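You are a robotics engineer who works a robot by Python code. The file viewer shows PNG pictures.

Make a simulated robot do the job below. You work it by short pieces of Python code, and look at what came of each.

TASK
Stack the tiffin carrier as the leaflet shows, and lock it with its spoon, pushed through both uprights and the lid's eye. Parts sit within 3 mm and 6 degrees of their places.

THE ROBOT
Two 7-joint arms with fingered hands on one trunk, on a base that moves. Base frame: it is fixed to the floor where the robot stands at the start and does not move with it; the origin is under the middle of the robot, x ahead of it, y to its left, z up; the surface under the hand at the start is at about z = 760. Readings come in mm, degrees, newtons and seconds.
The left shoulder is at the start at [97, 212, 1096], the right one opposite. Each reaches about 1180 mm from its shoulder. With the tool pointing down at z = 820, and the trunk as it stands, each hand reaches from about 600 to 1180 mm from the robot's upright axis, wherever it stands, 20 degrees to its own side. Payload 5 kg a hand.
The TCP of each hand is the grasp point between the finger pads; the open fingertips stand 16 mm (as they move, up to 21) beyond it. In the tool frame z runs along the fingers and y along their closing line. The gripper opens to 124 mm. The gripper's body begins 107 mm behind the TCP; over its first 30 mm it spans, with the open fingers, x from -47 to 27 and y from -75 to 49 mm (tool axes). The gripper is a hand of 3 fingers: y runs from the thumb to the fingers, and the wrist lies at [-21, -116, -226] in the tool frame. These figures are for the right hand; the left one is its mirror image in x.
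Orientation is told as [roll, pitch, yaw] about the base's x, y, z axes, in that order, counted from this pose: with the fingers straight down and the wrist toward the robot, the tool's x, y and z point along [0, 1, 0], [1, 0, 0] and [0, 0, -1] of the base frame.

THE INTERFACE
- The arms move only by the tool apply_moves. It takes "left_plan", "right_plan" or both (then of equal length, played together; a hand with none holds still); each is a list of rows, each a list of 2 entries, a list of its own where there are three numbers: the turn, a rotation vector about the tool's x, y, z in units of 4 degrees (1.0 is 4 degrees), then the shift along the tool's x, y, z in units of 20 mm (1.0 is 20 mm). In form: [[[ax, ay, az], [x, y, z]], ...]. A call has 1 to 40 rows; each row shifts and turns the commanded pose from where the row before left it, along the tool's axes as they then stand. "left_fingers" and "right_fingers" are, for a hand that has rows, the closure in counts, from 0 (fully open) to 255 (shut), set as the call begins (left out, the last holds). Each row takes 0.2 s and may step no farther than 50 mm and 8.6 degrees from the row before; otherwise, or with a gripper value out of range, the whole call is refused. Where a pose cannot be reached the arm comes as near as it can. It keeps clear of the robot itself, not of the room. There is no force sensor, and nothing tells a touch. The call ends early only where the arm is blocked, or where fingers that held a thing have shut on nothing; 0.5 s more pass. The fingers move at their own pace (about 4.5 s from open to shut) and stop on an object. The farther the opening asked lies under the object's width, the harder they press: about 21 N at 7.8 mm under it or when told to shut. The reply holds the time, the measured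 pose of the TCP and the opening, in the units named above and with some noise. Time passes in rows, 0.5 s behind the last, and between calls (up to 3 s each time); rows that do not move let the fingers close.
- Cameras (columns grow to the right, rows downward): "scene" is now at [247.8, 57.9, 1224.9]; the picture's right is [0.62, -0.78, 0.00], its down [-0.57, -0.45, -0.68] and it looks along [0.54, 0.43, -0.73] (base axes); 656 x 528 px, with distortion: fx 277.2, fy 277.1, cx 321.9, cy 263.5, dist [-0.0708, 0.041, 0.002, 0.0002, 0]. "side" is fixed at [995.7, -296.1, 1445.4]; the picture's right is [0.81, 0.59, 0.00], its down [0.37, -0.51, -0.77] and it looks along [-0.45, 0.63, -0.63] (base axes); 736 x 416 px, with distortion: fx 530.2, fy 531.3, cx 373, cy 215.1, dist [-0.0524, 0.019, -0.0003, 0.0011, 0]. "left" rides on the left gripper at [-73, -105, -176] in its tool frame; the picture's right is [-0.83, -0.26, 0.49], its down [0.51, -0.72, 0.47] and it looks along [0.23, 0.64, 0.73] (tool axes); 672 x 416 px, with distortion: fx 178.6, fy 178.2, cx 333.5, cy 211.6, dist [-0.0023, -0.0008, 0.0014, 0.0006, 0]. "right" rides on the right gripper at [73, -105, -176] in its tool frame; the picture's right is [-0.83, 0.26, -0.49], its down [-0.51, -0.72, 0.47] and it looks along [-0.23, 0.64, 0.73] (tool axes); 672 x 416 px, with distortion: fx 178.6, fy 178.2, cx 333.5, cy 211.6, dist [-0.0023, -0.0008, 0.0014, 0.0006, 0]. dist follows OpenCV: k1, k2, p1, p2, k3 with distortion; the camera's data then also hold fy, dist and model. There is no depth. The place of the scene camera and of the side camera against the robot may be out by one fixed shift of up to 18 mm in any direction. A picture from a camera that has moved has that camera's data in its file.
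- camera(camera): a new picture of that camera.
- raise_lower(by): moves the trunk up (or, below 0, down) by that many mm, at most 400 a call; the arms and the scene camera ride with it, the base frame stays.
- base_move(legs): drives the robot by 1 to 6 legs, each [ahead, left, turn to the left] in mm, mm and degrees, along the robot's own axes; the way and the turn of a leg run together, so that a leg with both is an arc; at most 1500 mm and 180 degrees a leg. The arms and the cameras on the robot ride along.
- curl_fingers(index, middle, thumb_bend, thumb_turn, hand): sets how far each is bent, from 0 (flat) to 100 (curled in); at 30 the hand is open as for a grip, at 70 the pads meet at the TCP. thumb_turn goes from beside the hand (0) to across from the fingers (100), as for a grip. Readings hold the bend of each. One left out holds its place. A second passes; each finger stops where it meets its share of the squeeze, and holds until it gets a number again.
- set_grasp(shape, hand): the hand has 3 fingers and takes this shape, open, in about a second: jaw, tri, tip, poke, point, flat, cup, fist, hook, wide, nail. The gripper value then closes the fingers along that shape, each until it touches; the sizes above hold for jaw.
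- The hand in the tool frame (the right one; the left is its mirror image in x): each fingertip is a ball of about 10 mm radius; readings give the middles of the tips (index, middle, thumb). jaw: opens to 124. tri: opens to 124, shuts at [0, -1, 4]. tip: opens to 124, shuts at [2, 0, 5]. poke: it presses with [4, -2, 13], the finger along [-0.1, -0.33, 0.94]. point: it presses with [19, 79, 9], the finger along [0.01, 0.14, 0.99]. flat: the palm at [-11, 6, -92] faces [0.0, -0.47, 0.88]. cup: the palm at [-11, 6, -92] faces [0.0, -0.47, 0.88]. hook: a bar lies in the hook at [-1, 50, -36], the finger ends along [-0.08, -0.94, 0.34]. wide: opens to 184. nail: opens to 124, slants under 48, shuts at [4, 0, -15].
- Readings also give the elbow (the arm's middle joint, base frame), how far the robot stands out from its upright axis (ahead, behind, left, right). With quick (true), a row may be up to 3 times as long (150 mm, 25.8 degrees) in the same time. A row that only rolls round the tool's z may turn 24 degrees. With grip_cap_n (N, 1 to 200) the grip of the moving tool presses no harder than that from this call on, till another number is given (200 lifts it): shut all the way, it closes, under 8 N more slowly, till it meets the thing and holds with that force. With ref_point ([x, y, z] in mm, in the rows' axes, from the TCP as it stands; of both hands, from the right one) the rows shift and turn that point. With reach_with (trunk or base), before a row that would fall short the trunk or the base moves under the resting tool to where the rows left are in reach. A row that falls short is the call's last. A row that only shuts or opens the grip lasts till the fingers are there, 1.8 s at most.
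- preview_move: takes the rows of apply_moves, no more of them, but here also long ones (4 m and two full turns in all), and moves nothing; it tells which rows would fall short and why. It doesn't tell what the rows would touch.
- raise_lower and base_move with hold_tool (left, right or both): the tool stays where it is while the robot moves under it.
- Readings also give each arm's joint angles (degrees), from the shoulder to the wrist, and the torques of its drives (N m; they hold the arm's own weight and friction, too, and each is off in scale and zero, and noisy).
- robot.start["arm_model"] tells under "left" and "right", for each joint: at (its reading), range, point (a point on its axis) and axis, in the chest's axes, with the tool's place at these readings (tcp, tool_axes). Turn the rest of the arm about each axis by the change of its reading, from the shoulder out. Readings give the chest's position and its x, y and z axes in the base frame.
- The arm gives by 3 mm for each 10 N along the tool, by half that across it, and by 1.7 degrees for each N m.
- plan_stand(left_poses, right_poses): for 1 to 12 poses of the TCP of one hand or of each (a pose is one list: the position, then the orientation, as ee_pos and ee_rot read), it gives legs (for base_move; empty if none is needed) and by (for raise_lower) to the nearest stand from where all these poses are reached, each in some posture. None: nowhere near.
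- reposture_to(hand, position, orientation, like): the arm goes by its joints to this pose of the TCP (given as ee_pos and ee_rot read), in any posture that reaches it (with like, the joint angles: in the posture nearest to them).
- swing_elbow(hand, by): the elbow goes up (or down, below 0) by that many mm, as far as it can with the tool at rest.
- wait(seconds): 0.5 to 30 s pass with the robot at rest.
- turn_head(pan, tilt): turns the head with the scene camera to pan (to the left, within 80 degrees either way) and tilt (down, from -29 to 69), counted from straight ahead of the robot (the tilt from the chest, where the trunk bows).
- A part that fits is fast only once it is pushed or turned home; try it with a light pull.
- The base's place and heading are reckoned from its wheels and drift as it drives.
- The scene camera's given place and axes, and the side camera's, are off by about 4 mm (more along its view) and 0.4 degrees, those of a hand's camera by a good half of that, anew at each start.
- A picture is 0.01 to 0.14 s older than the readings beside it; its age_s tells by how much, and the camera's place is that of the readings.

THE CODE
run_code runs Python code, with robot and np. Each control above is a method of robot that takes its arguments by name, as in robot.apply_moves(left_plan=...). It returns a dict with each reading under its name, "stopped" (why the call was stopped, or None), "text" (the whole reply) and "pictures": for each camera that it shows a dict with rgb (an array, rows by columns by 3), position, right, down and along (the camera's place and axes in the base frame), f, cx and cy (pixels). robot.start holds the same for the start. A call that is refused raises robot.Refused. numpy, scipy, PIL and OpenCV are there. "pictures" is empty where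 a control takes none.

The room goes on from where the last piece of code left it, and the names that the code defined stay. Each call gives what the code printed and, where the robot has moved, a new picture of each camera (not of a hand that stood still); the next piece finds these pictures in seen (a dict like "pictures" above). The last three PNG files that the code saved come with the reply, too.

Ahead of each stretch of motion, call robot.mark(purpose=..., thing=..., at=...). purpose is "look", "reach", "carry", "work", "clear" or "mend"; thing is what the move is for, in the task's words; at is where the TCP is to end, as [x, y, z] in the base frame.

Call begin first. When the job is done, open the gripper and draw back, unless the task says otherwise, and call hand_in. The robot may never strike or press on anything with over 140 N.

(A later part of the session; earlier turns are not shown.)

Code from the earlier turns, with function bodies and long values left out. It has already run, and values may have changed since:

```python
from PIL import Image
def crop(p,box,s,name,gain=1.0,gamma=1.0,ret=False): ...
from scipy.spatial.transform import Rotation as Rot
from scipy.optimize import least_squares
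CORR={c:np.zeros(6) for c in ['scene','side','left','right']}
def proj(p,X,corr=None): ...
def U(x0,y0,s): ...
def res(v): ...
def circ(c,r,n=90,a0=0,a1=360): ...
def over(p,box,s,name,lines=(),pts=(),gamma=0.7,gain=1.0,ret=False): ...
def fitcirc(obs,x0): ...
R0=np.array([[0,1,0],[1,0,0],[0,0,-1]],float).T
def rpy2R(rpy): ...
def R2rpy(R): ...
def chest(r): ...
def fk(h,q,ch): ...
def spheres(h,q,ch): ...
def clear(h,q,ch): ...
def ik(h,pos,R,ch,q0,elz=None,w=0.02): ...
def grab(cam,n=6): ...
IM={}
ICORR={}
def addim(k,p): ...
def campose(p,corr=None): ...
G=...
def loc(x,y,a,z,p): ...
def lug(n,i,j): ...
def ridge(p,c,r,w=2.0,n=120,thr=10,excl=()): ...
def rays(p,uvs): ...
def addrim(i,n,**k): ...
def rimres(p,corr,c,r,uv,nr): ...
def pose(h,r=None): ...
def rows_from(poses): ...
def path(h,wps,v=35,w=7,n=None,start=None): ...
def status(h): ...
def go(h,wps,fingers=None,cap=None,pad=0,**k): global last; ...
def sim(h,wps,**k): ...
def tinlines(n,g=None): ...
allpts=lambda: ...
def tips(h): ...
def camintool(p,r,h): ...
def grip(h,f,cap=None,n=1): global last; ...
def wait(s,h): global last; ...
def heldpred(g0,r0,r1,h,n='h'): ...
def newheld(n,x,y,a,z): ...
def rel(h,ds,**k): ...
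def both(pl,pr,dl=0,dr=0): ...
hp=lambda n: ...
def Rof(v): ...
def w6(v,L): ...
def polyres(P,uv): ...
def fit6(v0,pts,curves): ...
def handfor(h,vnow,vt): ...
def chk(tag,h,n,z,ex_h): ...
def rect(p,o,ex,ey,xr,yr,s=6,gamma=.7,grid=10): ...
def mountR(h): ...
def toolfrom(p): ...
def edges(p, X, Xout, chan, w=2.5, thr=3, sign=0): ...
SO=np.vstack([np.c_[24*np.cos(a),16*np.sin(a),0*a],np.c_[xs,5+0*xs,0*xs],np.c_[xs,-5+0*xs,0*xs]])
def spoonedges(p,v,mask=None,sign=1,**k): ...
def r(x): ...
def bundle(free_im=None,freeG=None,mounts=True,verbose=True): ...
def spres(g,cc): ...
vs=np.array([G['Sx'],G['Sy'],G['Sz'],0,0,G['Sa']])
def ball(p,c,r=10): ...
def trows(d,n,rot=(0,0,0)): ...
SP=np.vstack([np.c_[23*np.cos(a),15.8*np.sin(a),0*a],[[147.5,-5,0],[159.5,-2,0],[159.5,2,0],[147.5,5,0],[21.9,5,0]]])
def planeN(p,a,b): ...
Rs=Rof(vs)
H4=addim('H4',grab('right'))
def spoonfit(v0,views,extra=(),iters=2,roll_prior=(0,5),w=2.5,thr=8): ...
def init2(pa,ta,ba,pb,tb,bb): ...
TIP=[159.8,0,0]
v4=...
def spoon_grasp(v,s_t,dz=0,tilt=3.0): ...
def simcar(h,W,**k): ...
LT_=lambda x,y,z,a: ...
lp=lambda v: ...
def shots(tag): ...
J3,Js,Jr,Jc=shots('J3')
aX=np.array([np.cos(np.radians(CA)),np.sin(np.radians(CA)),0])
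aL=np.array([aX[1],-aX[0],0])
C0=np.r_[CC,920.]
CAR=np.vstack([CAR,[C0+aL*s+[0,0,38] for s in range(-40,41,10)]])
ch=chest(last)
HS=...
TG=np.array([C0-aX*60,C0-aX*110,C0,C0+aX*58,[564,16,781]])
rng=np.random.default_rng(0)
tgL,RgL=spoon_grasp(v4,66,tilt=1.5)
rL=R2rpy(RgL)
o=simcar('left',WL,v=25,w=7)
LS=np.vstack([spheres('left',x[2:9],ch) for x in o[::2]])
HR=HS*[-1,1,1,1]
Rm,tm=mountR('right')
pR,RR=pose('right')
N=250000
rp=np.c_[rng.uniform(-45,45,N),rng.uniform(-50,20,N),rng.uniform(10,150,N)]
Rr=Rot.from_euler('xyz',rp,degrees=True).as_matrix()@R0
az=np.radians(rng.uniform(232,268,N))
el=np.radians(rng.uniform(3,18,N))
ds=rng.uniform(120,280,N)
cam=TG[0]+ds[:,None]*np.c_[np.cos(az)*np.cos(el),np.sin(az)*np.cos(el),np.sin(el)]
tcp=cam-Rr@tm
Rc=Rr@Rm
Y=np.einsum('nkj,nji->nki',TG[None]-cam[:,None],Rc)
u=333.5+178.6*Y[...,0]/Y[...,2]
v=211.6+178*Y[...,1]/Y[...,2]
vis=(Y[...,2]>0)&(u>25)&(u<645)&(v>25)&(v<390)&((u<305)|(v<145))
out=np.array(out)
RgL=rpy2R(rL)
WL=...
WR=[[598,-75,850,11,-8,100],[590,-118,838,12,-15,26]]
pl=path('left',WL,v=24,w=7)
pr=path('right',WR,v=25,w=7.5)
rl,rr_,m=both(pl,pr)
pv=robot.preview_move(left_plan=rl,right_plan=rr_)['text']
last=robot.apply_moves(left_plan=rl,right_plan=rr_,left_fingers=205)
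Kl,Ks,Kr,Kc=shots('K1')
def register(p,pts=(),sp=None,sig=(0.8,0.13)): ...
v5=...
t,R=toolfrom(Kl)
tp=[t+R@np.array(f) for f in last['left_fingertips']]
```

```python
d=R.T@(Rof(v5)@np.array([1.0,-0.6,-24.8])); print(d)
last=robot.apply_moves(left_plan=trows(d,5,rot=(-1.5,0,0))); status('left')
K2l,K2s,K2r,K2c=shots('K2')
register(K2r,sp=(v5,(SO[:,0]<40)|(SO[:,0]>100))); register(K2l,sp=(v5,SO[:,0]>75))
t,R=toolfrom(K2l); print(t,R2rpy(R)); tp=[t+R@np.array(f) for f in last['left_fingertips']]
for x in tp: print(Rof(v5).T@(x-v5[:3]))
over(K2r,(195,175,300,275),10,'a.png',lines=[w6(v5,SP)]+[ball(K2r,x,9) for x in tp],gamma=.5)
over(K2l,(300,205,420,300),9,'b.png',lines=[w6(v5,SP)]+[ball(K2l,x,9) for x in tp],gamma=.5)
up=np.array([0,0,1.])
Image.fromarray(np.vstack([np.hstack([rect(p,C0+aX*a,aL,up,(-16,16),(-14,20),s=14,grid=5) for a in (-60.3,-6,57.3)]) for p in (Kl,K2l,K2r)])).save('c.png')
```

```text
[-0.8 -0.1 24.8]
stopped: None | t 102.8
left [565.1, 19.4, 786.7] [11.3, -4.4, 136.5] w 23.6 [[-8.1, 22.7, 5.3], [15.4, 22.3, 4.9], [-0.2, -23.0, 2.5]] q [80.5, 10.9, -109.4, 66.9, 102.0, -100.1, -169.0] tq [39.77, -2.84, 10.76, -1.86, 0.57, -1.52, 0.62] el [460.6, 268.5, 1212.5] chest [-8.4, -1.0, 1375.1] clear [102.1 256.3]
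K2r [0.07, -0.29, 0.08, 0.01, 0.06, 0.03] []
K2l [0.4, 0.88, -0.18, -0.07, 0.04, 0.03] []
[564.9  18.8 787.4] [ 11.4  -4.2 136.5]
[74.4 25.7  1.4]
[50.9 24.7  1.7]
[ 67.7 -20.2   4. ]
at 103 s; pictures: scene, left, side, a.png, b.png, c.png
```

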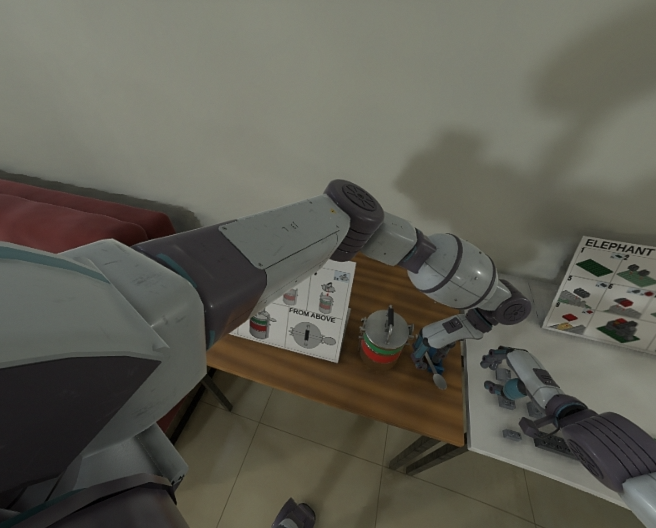

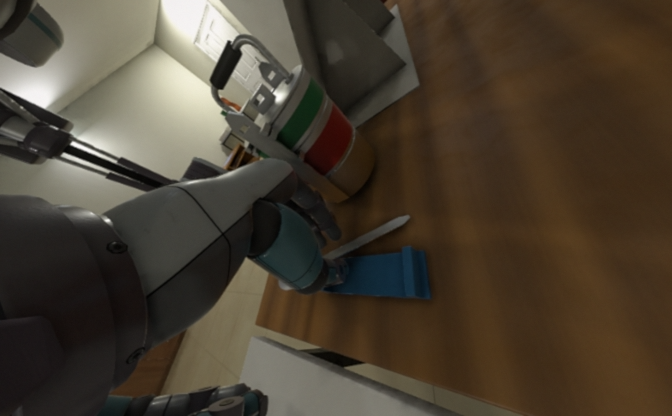

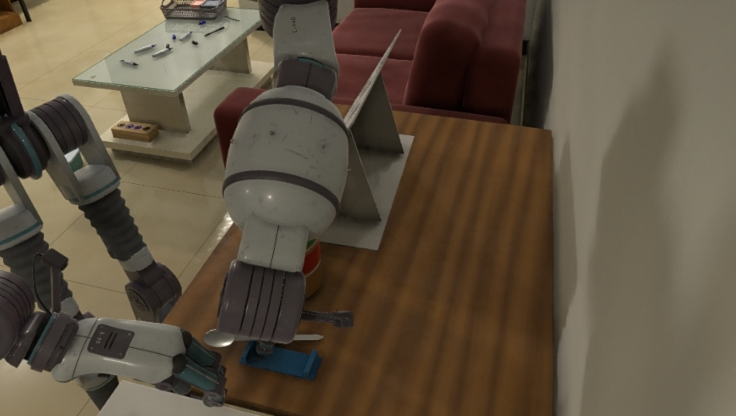

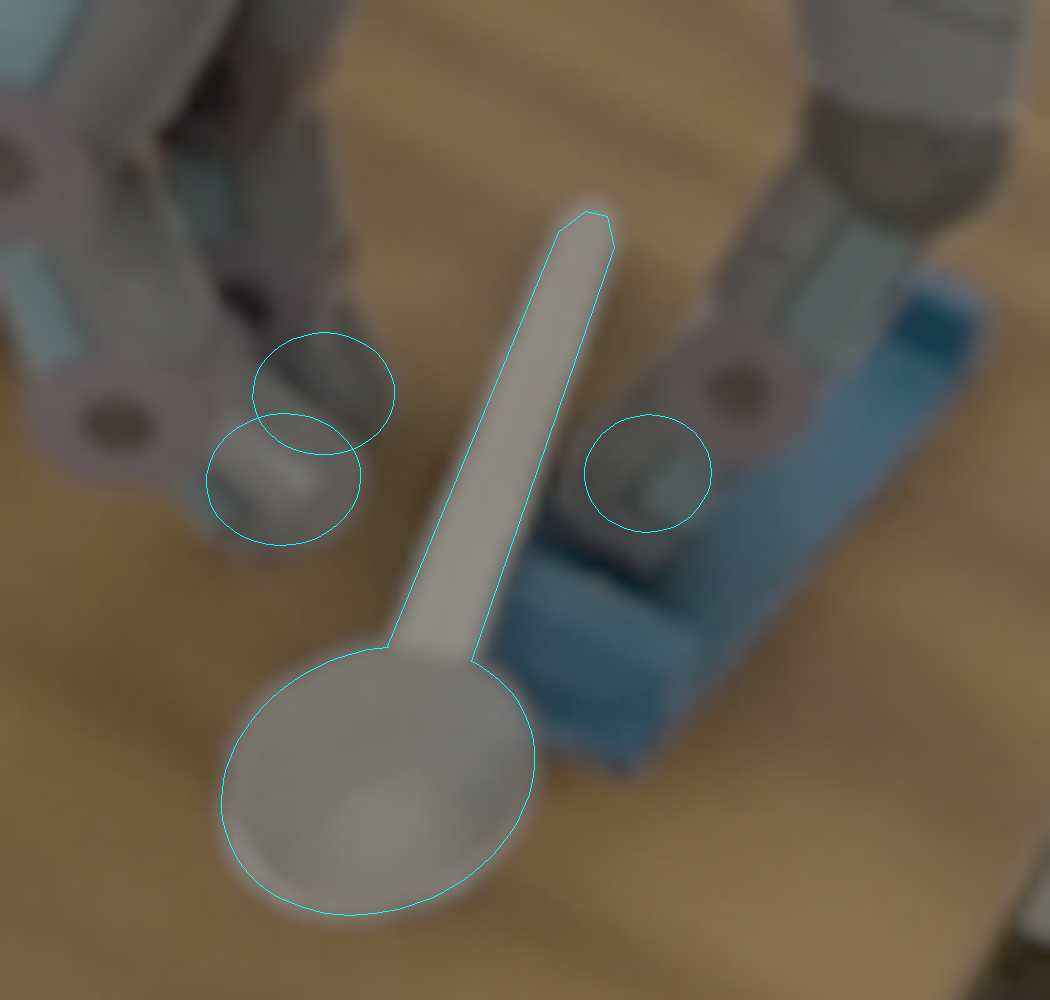

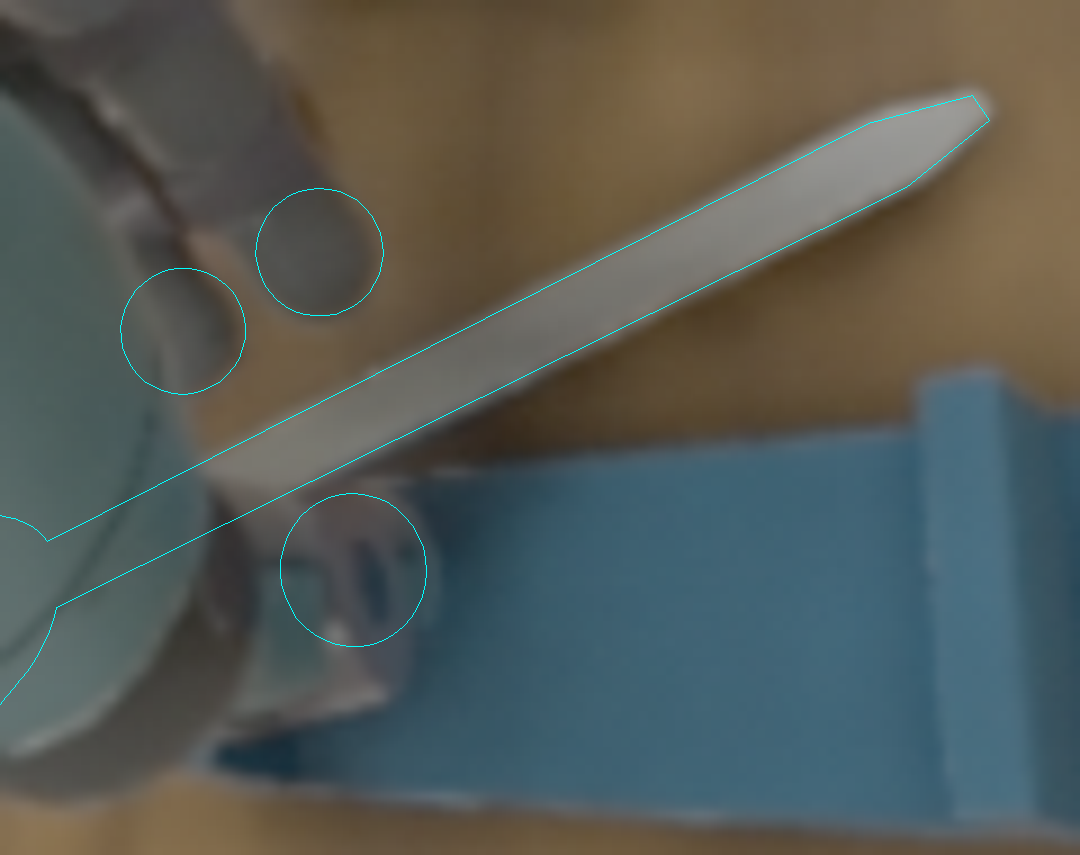

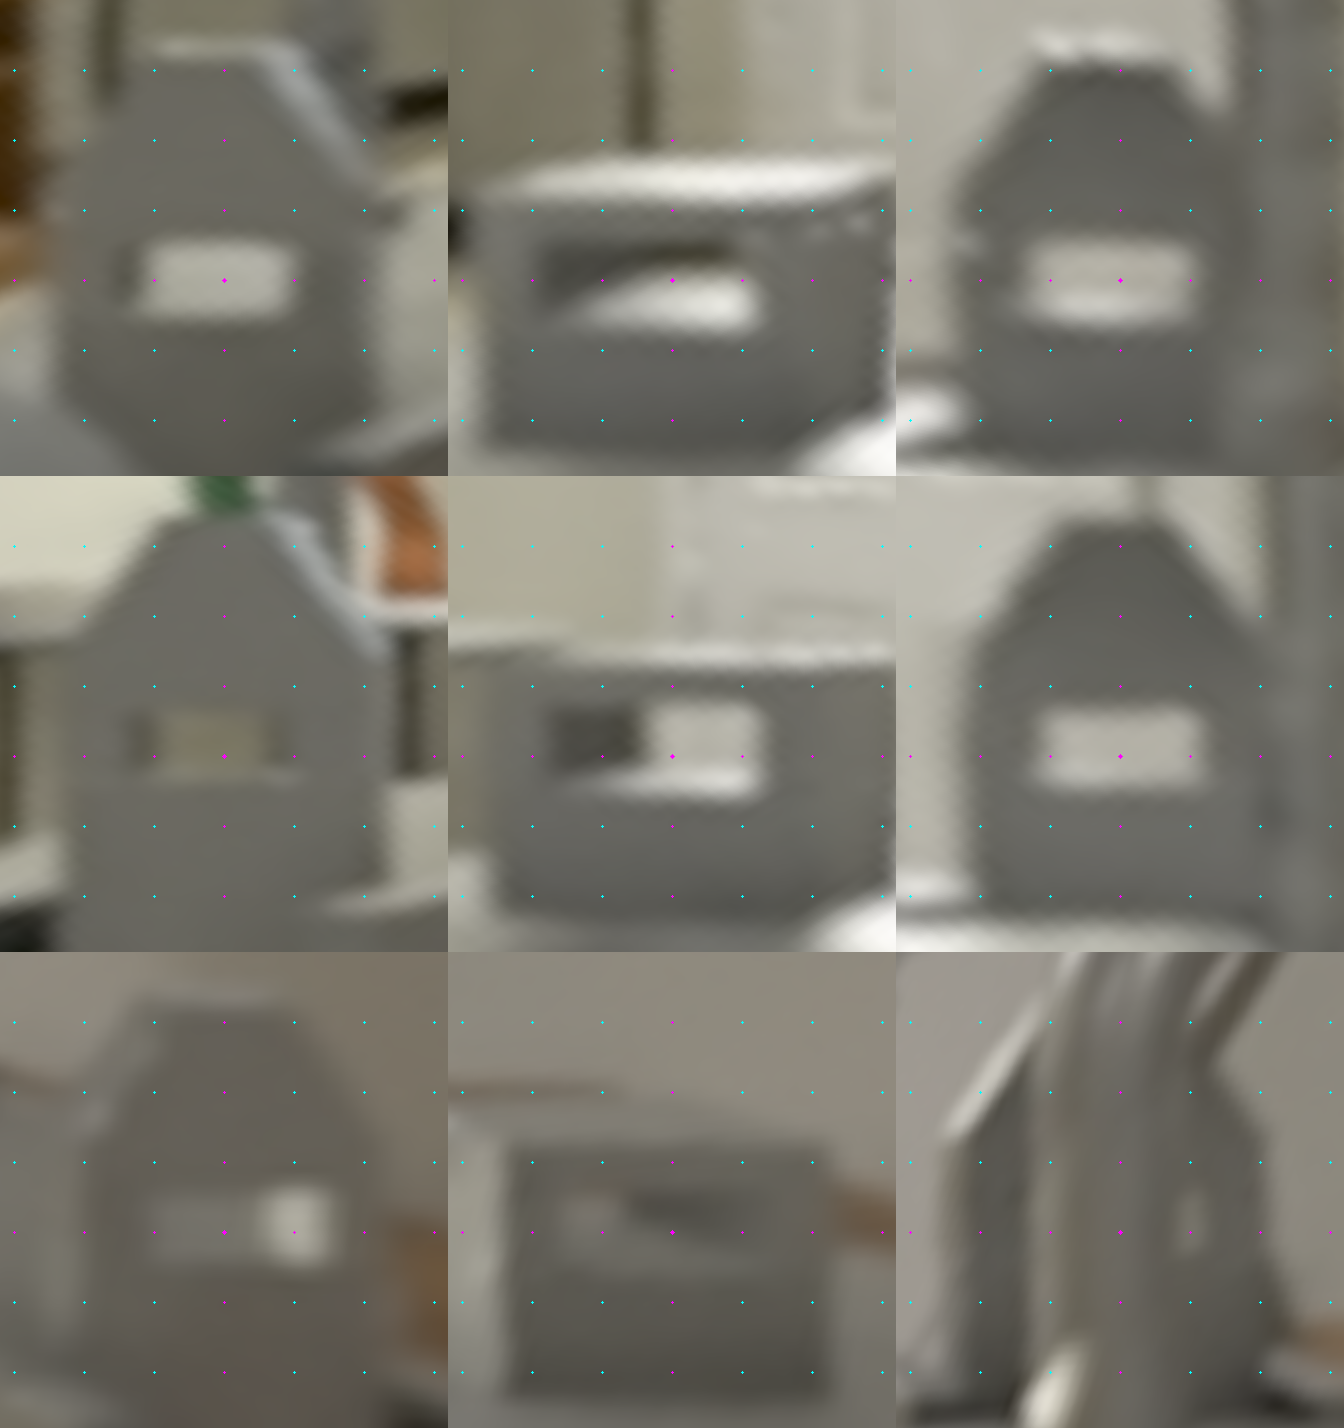

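```python
grip('left',255,cap=3)
K3l,K3s,K3r,K3c=shots('K3'); ICORR['K3r']=ICORR['K2r'].copy(); ICORR['K3l']=ICORR['K2l'].copy()
over(K3r,(195,175,300,275),10,'a.png',lines=[w6(v5,SP)],gamma=.5)
over(K3l,(300,205,420,300),9,'b.png',lines=[w6(v5,SP)],gamma=.5)
over(K3s,(195,300,345,385),7,'c.png',lines=[w6(v5,SP)])
```

```text
stopped: None | t 104.3
left [565.2, 19.5, 786.9] [11.2, -4.4, 136.6] w 4.1 [[-8.2, 9.0, 4.8], [16.4, 11.9, 5.4], [0.3, -15.6, 4.4]] q [80.5, 10.9, -109.4, 66.9, 102.0, -100.1, -168.9] tq [39.81, -3.56, 11.07, -1.59, 0.66, -1.73, 0.47] el [460.6, 268.5, 1212.5] chest [-8.4, -1.0, 1375.1] clear [102.1 256.3]
at 104 s; pictures: scene, left, side, a.png, b.png, c.png
```

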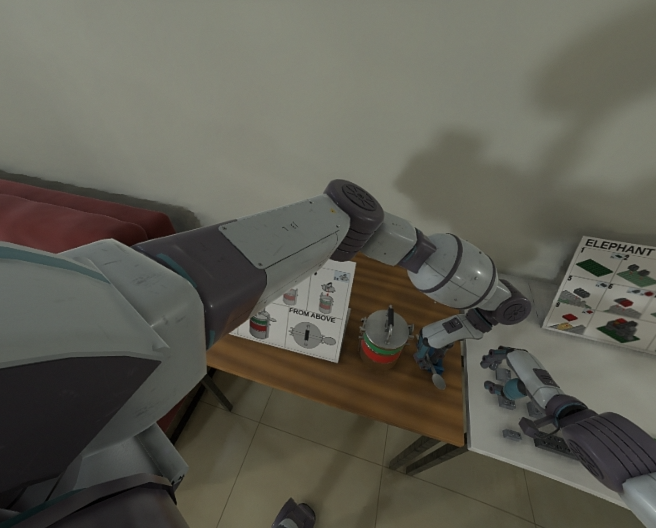

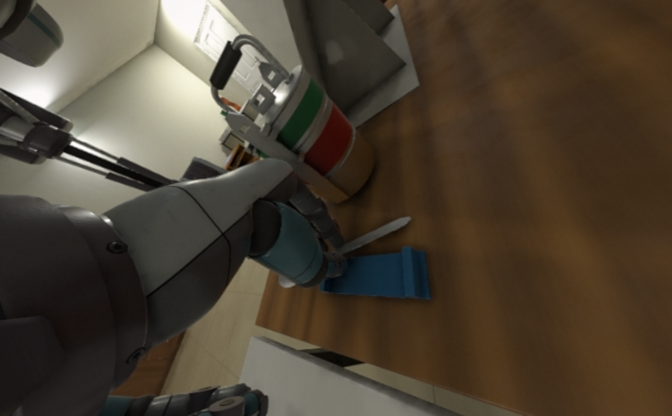

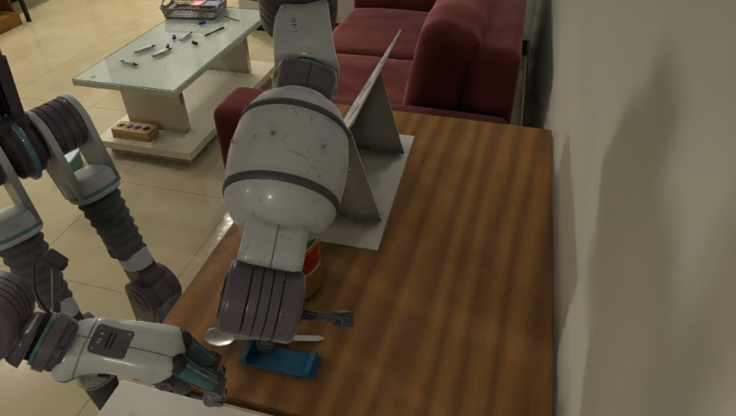

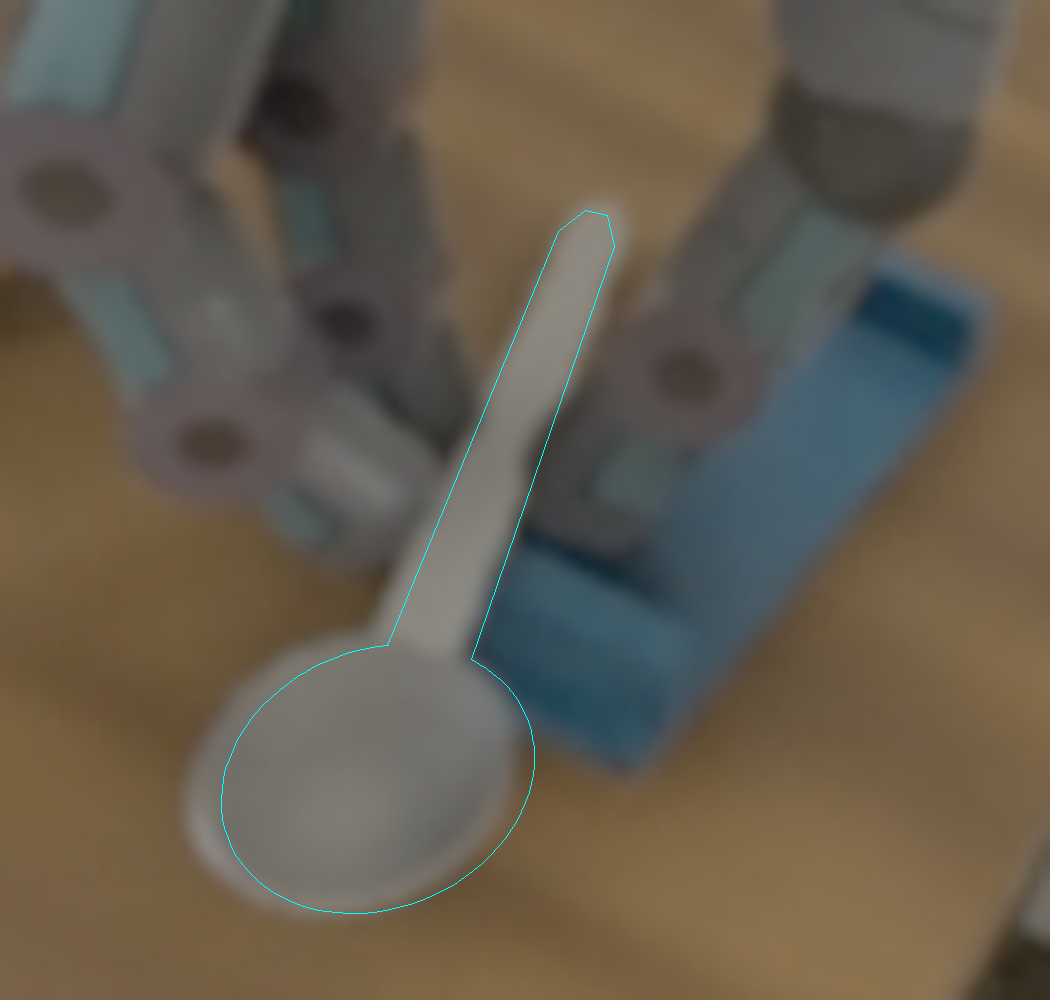

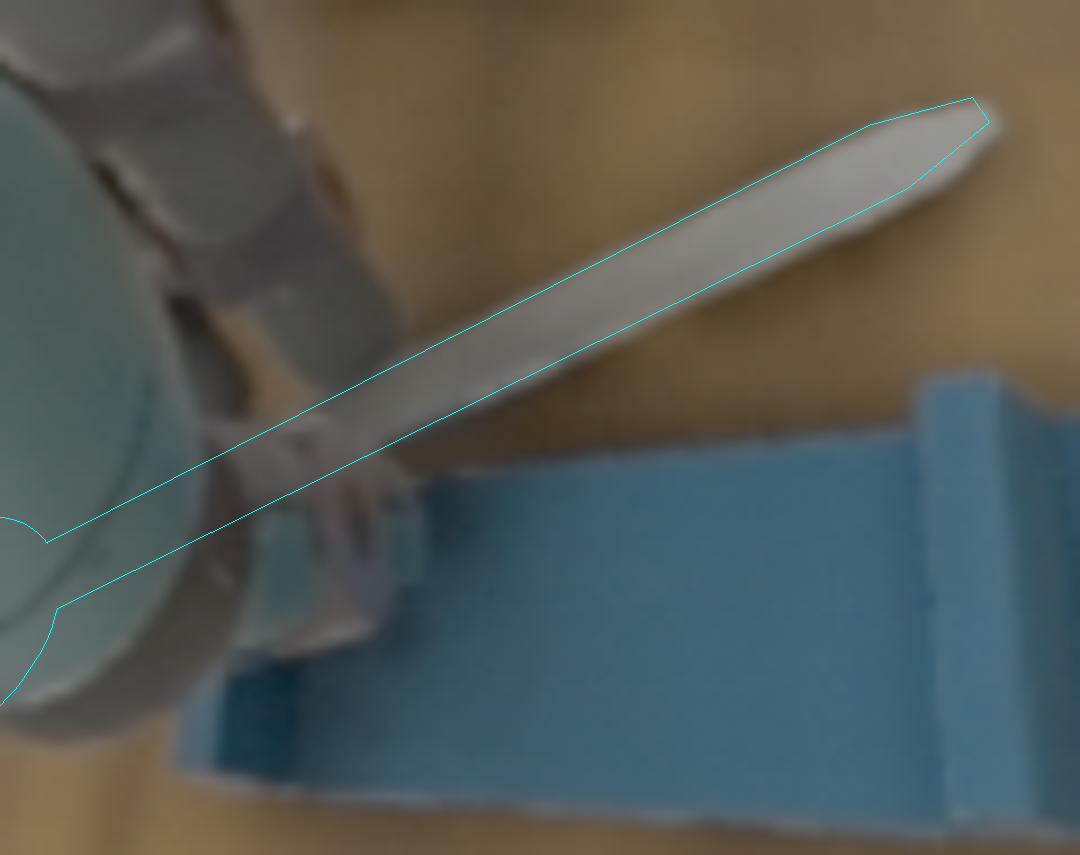

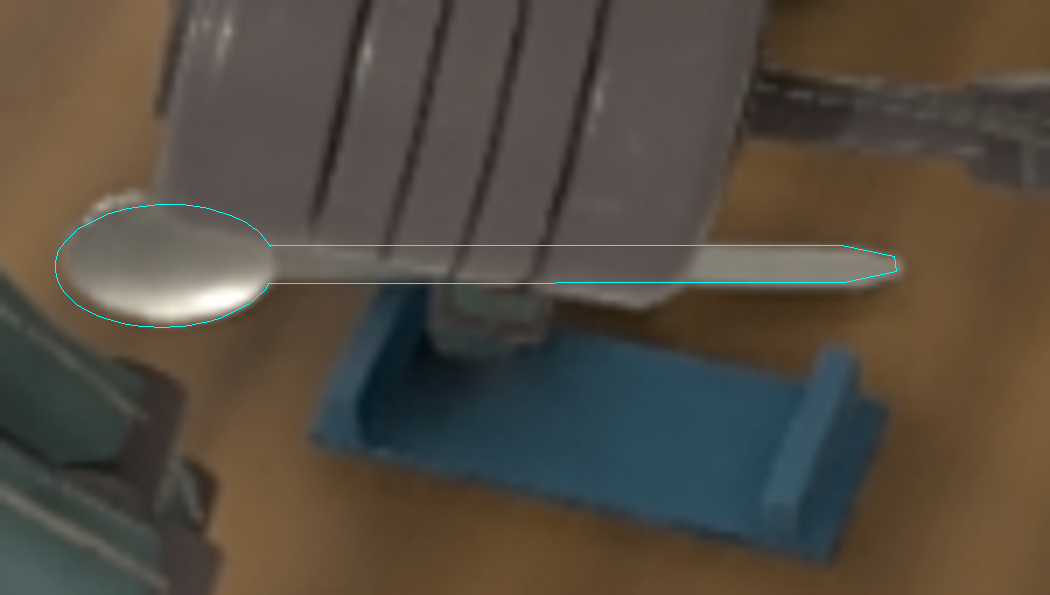

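```python
robot.mark(purpose="carry",thing="spoon",at=(C0-aX*165+[0,0,4]).tolist())
rel('left',[[1.5,0,14]],n=4)
K4l,K4s,K4r,K4c=shots('K4'); ICORR['K4r']=ICORR['K2r'].copy(); ICORR['K4l']=ICORR['K2l']*0.5
v6=v5+[-1,2.5,14,0,0,-1.5]
v6=spoonfit(v6,[(K4r,(SO[:,0]<40)|(SO[:,0]>100),1),(K4l,SO[:,0]>90,1),(K4c,SO[:,0]<24,1),(K4s,(SO[:,0]<20)&(SO[:,1]<0)|(SO[:,0]>125),1)],iters=3,roll_prior=(4,10),w=3.5)
t,R=toolfrom(K4l); print([Rof(v6).T@(t+R@np.array(f)-v6[:3]) for f in last['left_fingertips']])
over(K4r,(195,165,300,275),9,'a.png',lines=[w6(v6,SP)],gamma=.5)
Image.fromarray(np.vstack([np.array(crop(p,(270,205,420,295),7,None,gamma=.5,ret=True)) for p in (K3l,K4l)])).save('b.png')
```

```text
stopped: stopped in row 4 (left hand): the held thing left the tool; the commanded pose is now the measured one | t 105.8
left [565.7, 18.2, 798.5] [11.2, -4.4, 136.5] w 0.0 [[-9.0, 5.3, 4.6], [16.2, 6.0, 5.2], [0.1, -9.6, 4.0]] q [82.0, 11.3, -109.8, 68.5, 103.2, -100.2, -168.2] tq [39.98, -3.14, 12.31, -2.44, 0.59, -1.8, 0.37] el [464.2, 273.1, 1223.7] chest [-8.2, -1.0, 1374.9] clear [108.1 256.5]
spoon [515.21, -24.38, 793.05, -0.31, 9.66, 40.05] sd [0.33, 0.29, 0.44, 1.63, 1.14, 0.86] rms 0.49 [36, 0, 41, 20] tip [635.6  76.8 766.3]
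[array([71. ,  7.2, 13.6]), array([45.9,  4.8, 13.8]), array([63.9, -8.7, 13.6])]
at 106 s; pictures: scene, left, side, a.png, b.png
```

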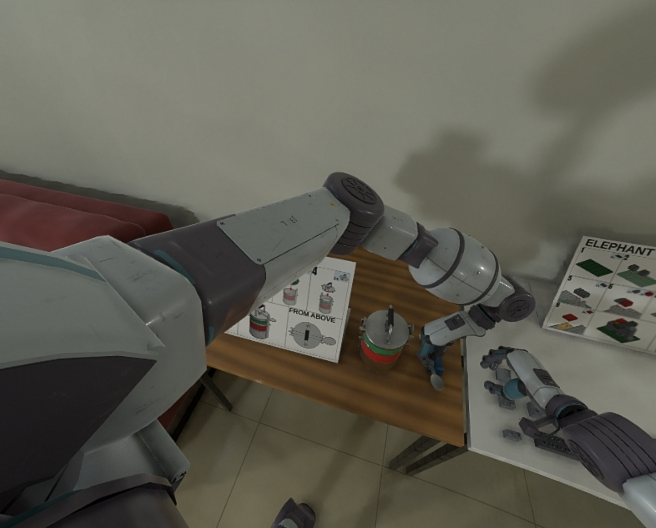

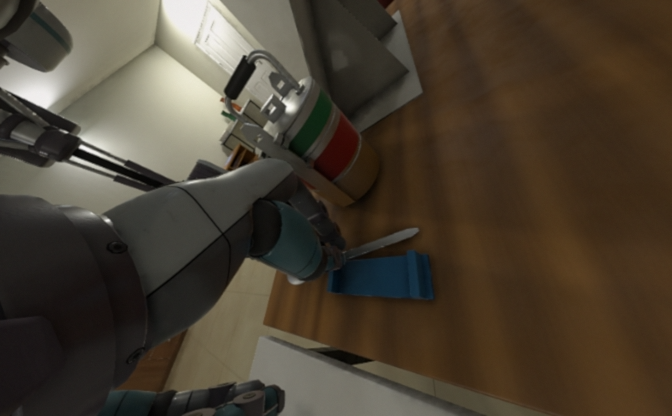

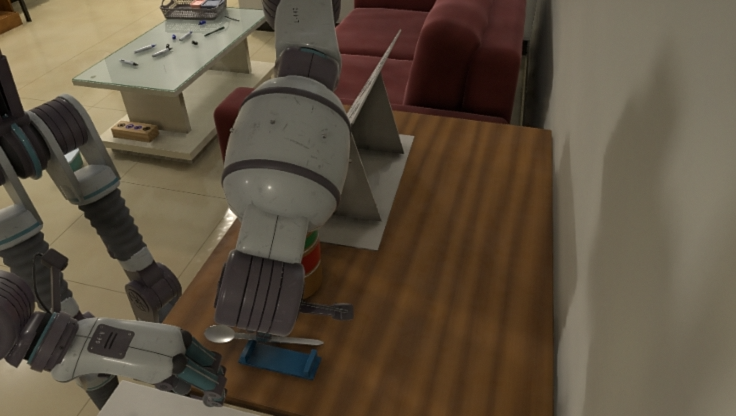

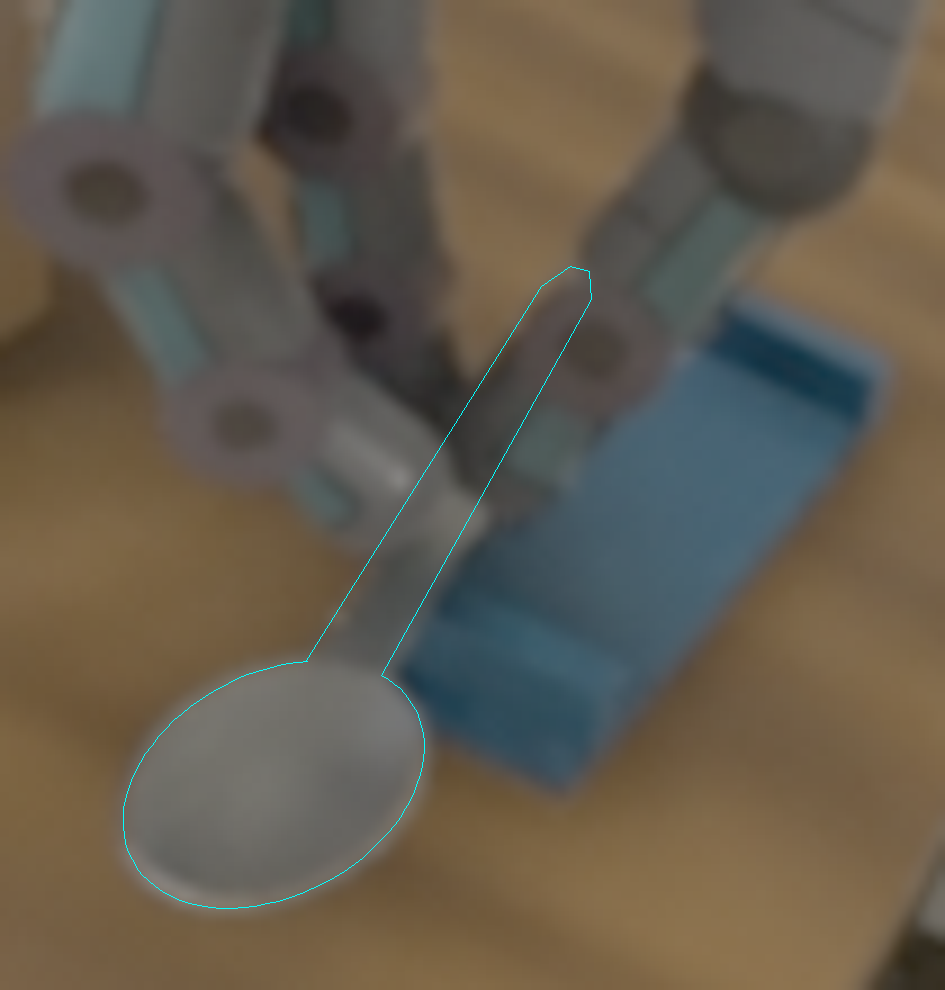

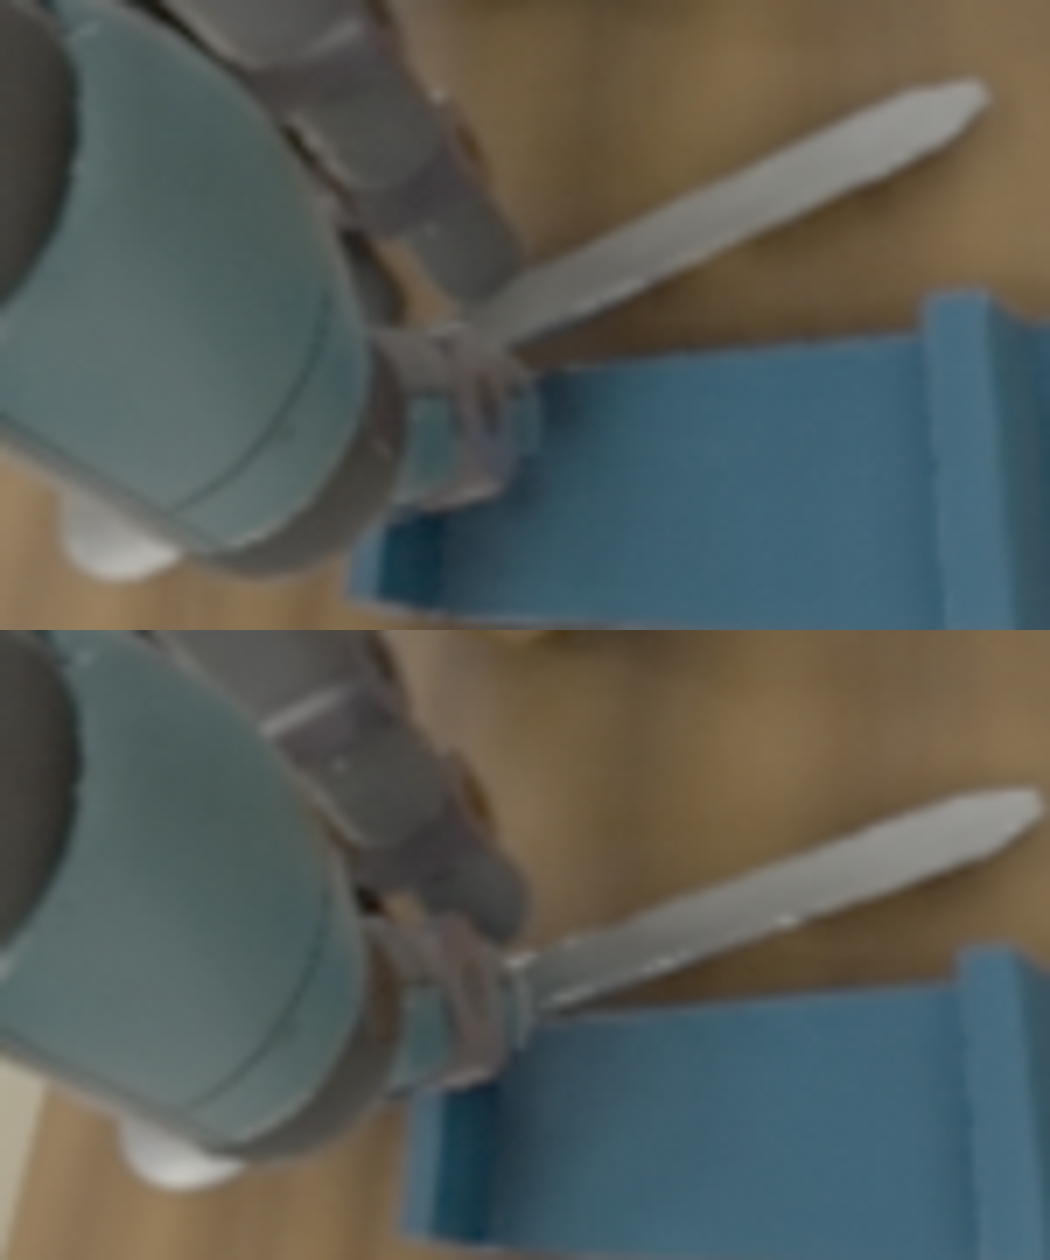

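```python
print('K3'); v3=spoonfit(v5+[-2,2.5,0,0,0,-1.5],[(K3r,(SO[:,0]<40)|(SO[:,0]>100),1),(K3l,SO[:,0]>90,1),(K3c,SO[:,0]<24,1),(K3s,(SO[:,0]<20)&(SO[:,1]<0)|(SO[:,0]>125),1)],iters=3,roll_prior=(4,15),w=3)
t,R=toolfrom(K3l); print([Rof(v3).T@(t+R@np.array(f)-v3[:3]) for f in [[-8.2, 9.0, 4.8], [16.4, 11.9, 5.4], [0.3, -15.6, 4.4]]])
print('K4'); v6=spoonfit([515.2,-24.4,793.5,2,11.3,40.5],[(K4r,(SO[:,0]<36),1),(K4l,SO[:,0]>85,1),(K4c,SO[:,0]<24,1),(K4s,(SO[:,0]<20)|(SO[:,0]>115),1)],iters=3,roll_prior=(4,15),w=3)
for s in (0,22,35,45,55,65,159.5): print(s,Rs.T@(w6(v6,[s,0,0])-vs[:3]))
Image.fromarray(rect(Kl,C0+[0,0,37],aL,up,(-45,45),(-14,14),s=12,grid=5)).save('a.png')
over(K4s,(195,300,345,385),7,'b.png',lines=[w6(v6,SP)])
Image.fromarray(np.hstack([np.array(crop(IM['E1l'],(525,85,600,155),10,None,gamma=.45,ret=True)),np.array(crop(IM['E1'],(0,55,90,125),10,None,gamma=.4,ret=True))])).save('c.png')
```

```text
K3
spoon [518.71, -27.89, 793.45, 3.3, 11.41, 44.06] sd [0.2, 0.25, 0.38, 1.17, 0.29, 0.17] rms 0.35 [79, 38, 41, 34] tip [631.1  80.8 761.9]
[array([73.4, 11.5,  2.4]), array([48.6, 13. ,  1.9]), array([ 66.3, -13.6,   2.7])]
K4
spoon [515.03, -24.55, 793.57, 1.2, 9.69, 37.59] sd [0.18, 0.22, 0.33, 1.08, 0.47, 0.28] rms 0.47 [45, 40, 41, 58] tip [639.6  71.3 766.7]
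0 [-15.9   1.5  10.6]
22 [5.  7.5 6.9]
35 [17.3 11.   4.7]
45 [26.7 13.7  3. ]
55 [36.2 16.5  1.3]
65 [45.7 19.2 -0.4]
159.5 [135.2  44.9 -16.3]
at 106 s; pictures: a.png, b.png, c.png
```

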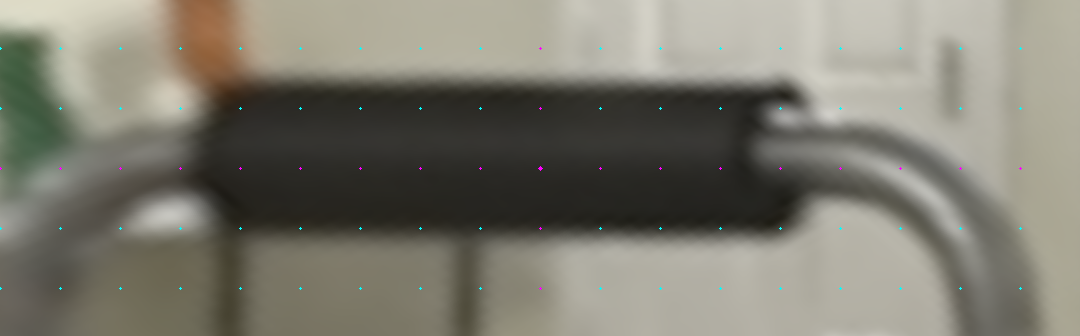

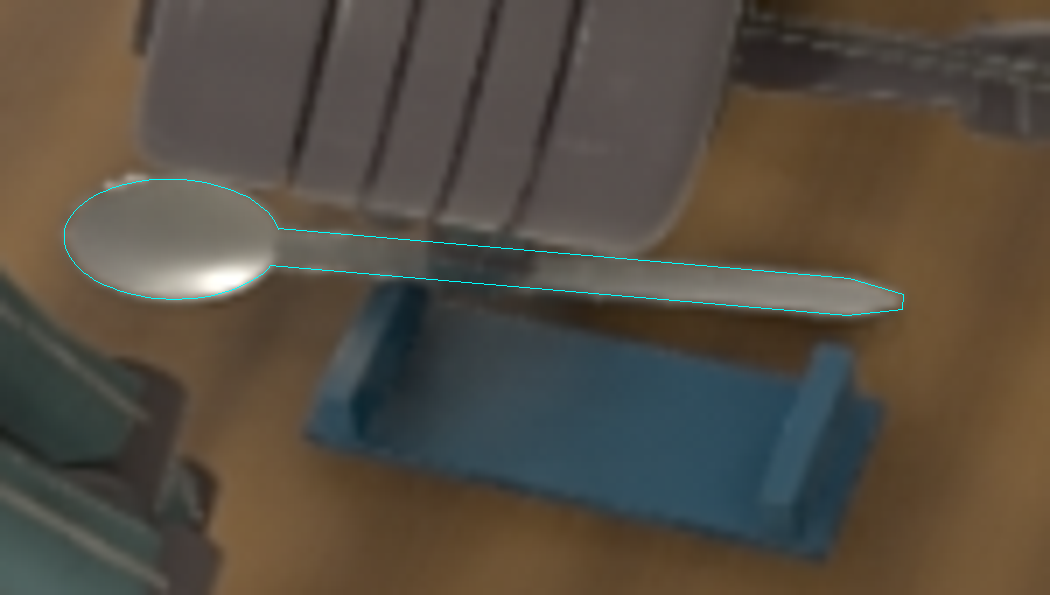

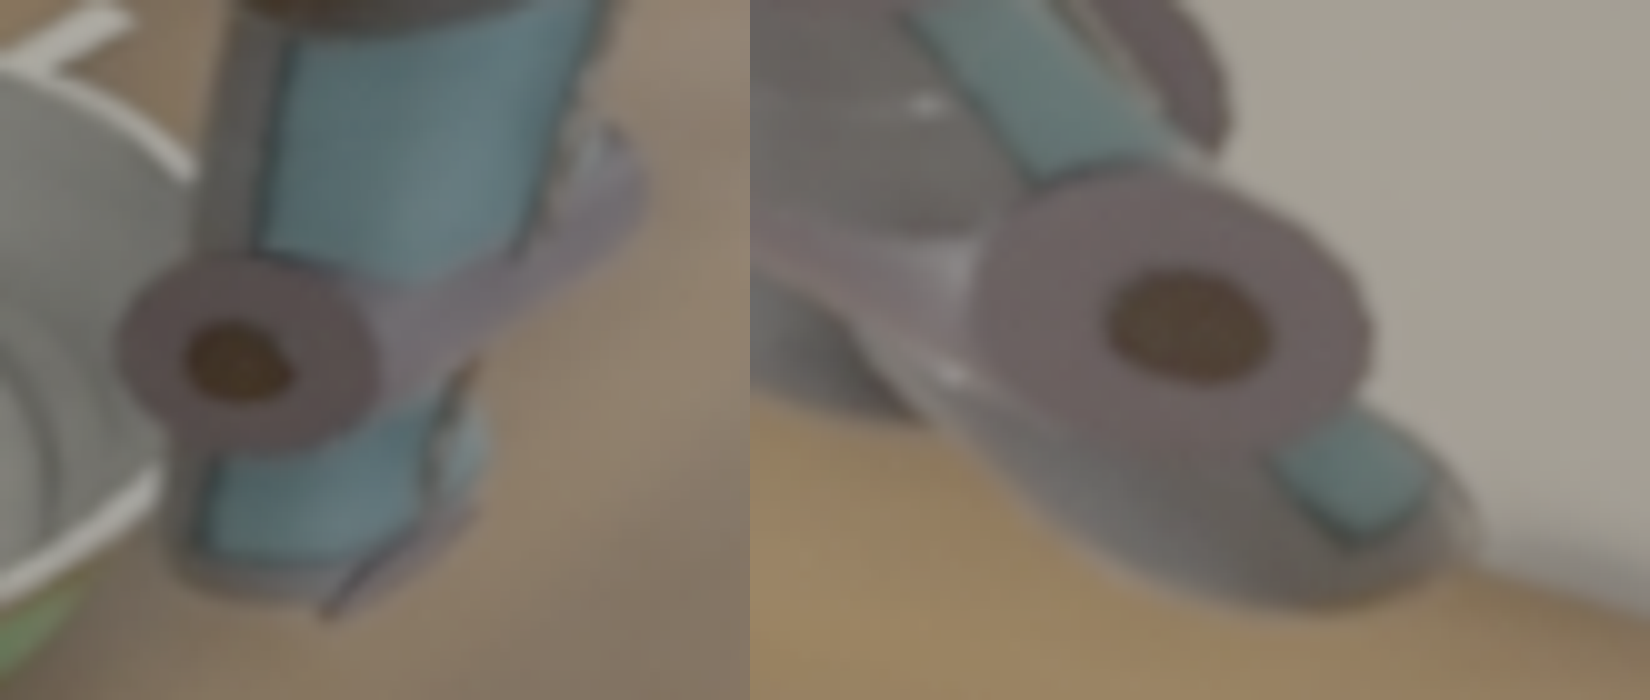

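```python
last=robot.wait(seconds=0.5); status('left')
K5l,K5s,K5r,K5c=shots('K5'); ICORR['K5r']=ICORR['K2r'].copy()
over(K5s,(195,300,345,385),7,'a.png',lines=[w6(v6,SP)])
over(K5r,(195,165,300,275),9,'b.png',lines=[w6(v6,SP)],gamma=.5)
over(K5l,(225,60,445,310),5,'c.png',lines=[w6(v6,SP)],pts=list(TG[[0,3]]),gamma=.55)
```

```text
stopped: None | t 106.3
left [565.7, 18.2, 798.5] [11.2, -4.4, 136.5] w 0.0 [[-9.0, 5.3, 4.6], [15.9, 5.6, 3.8], [-0.4, -8.9, 4.1]] q [82.0, 11.3, -109.8, 68.5, 103.2, -100.2, -168.2] tq [40.11, -3.21, 11.17, -1.89, 0.54, -1.63, 0.49] el [464.2, 273.1, 1223.7] chest [-8.2, -1.0, 1374.9] clear [108.1 256.5]
at 106 s; pictures: scene, side, a.png, b.png, c.png
```

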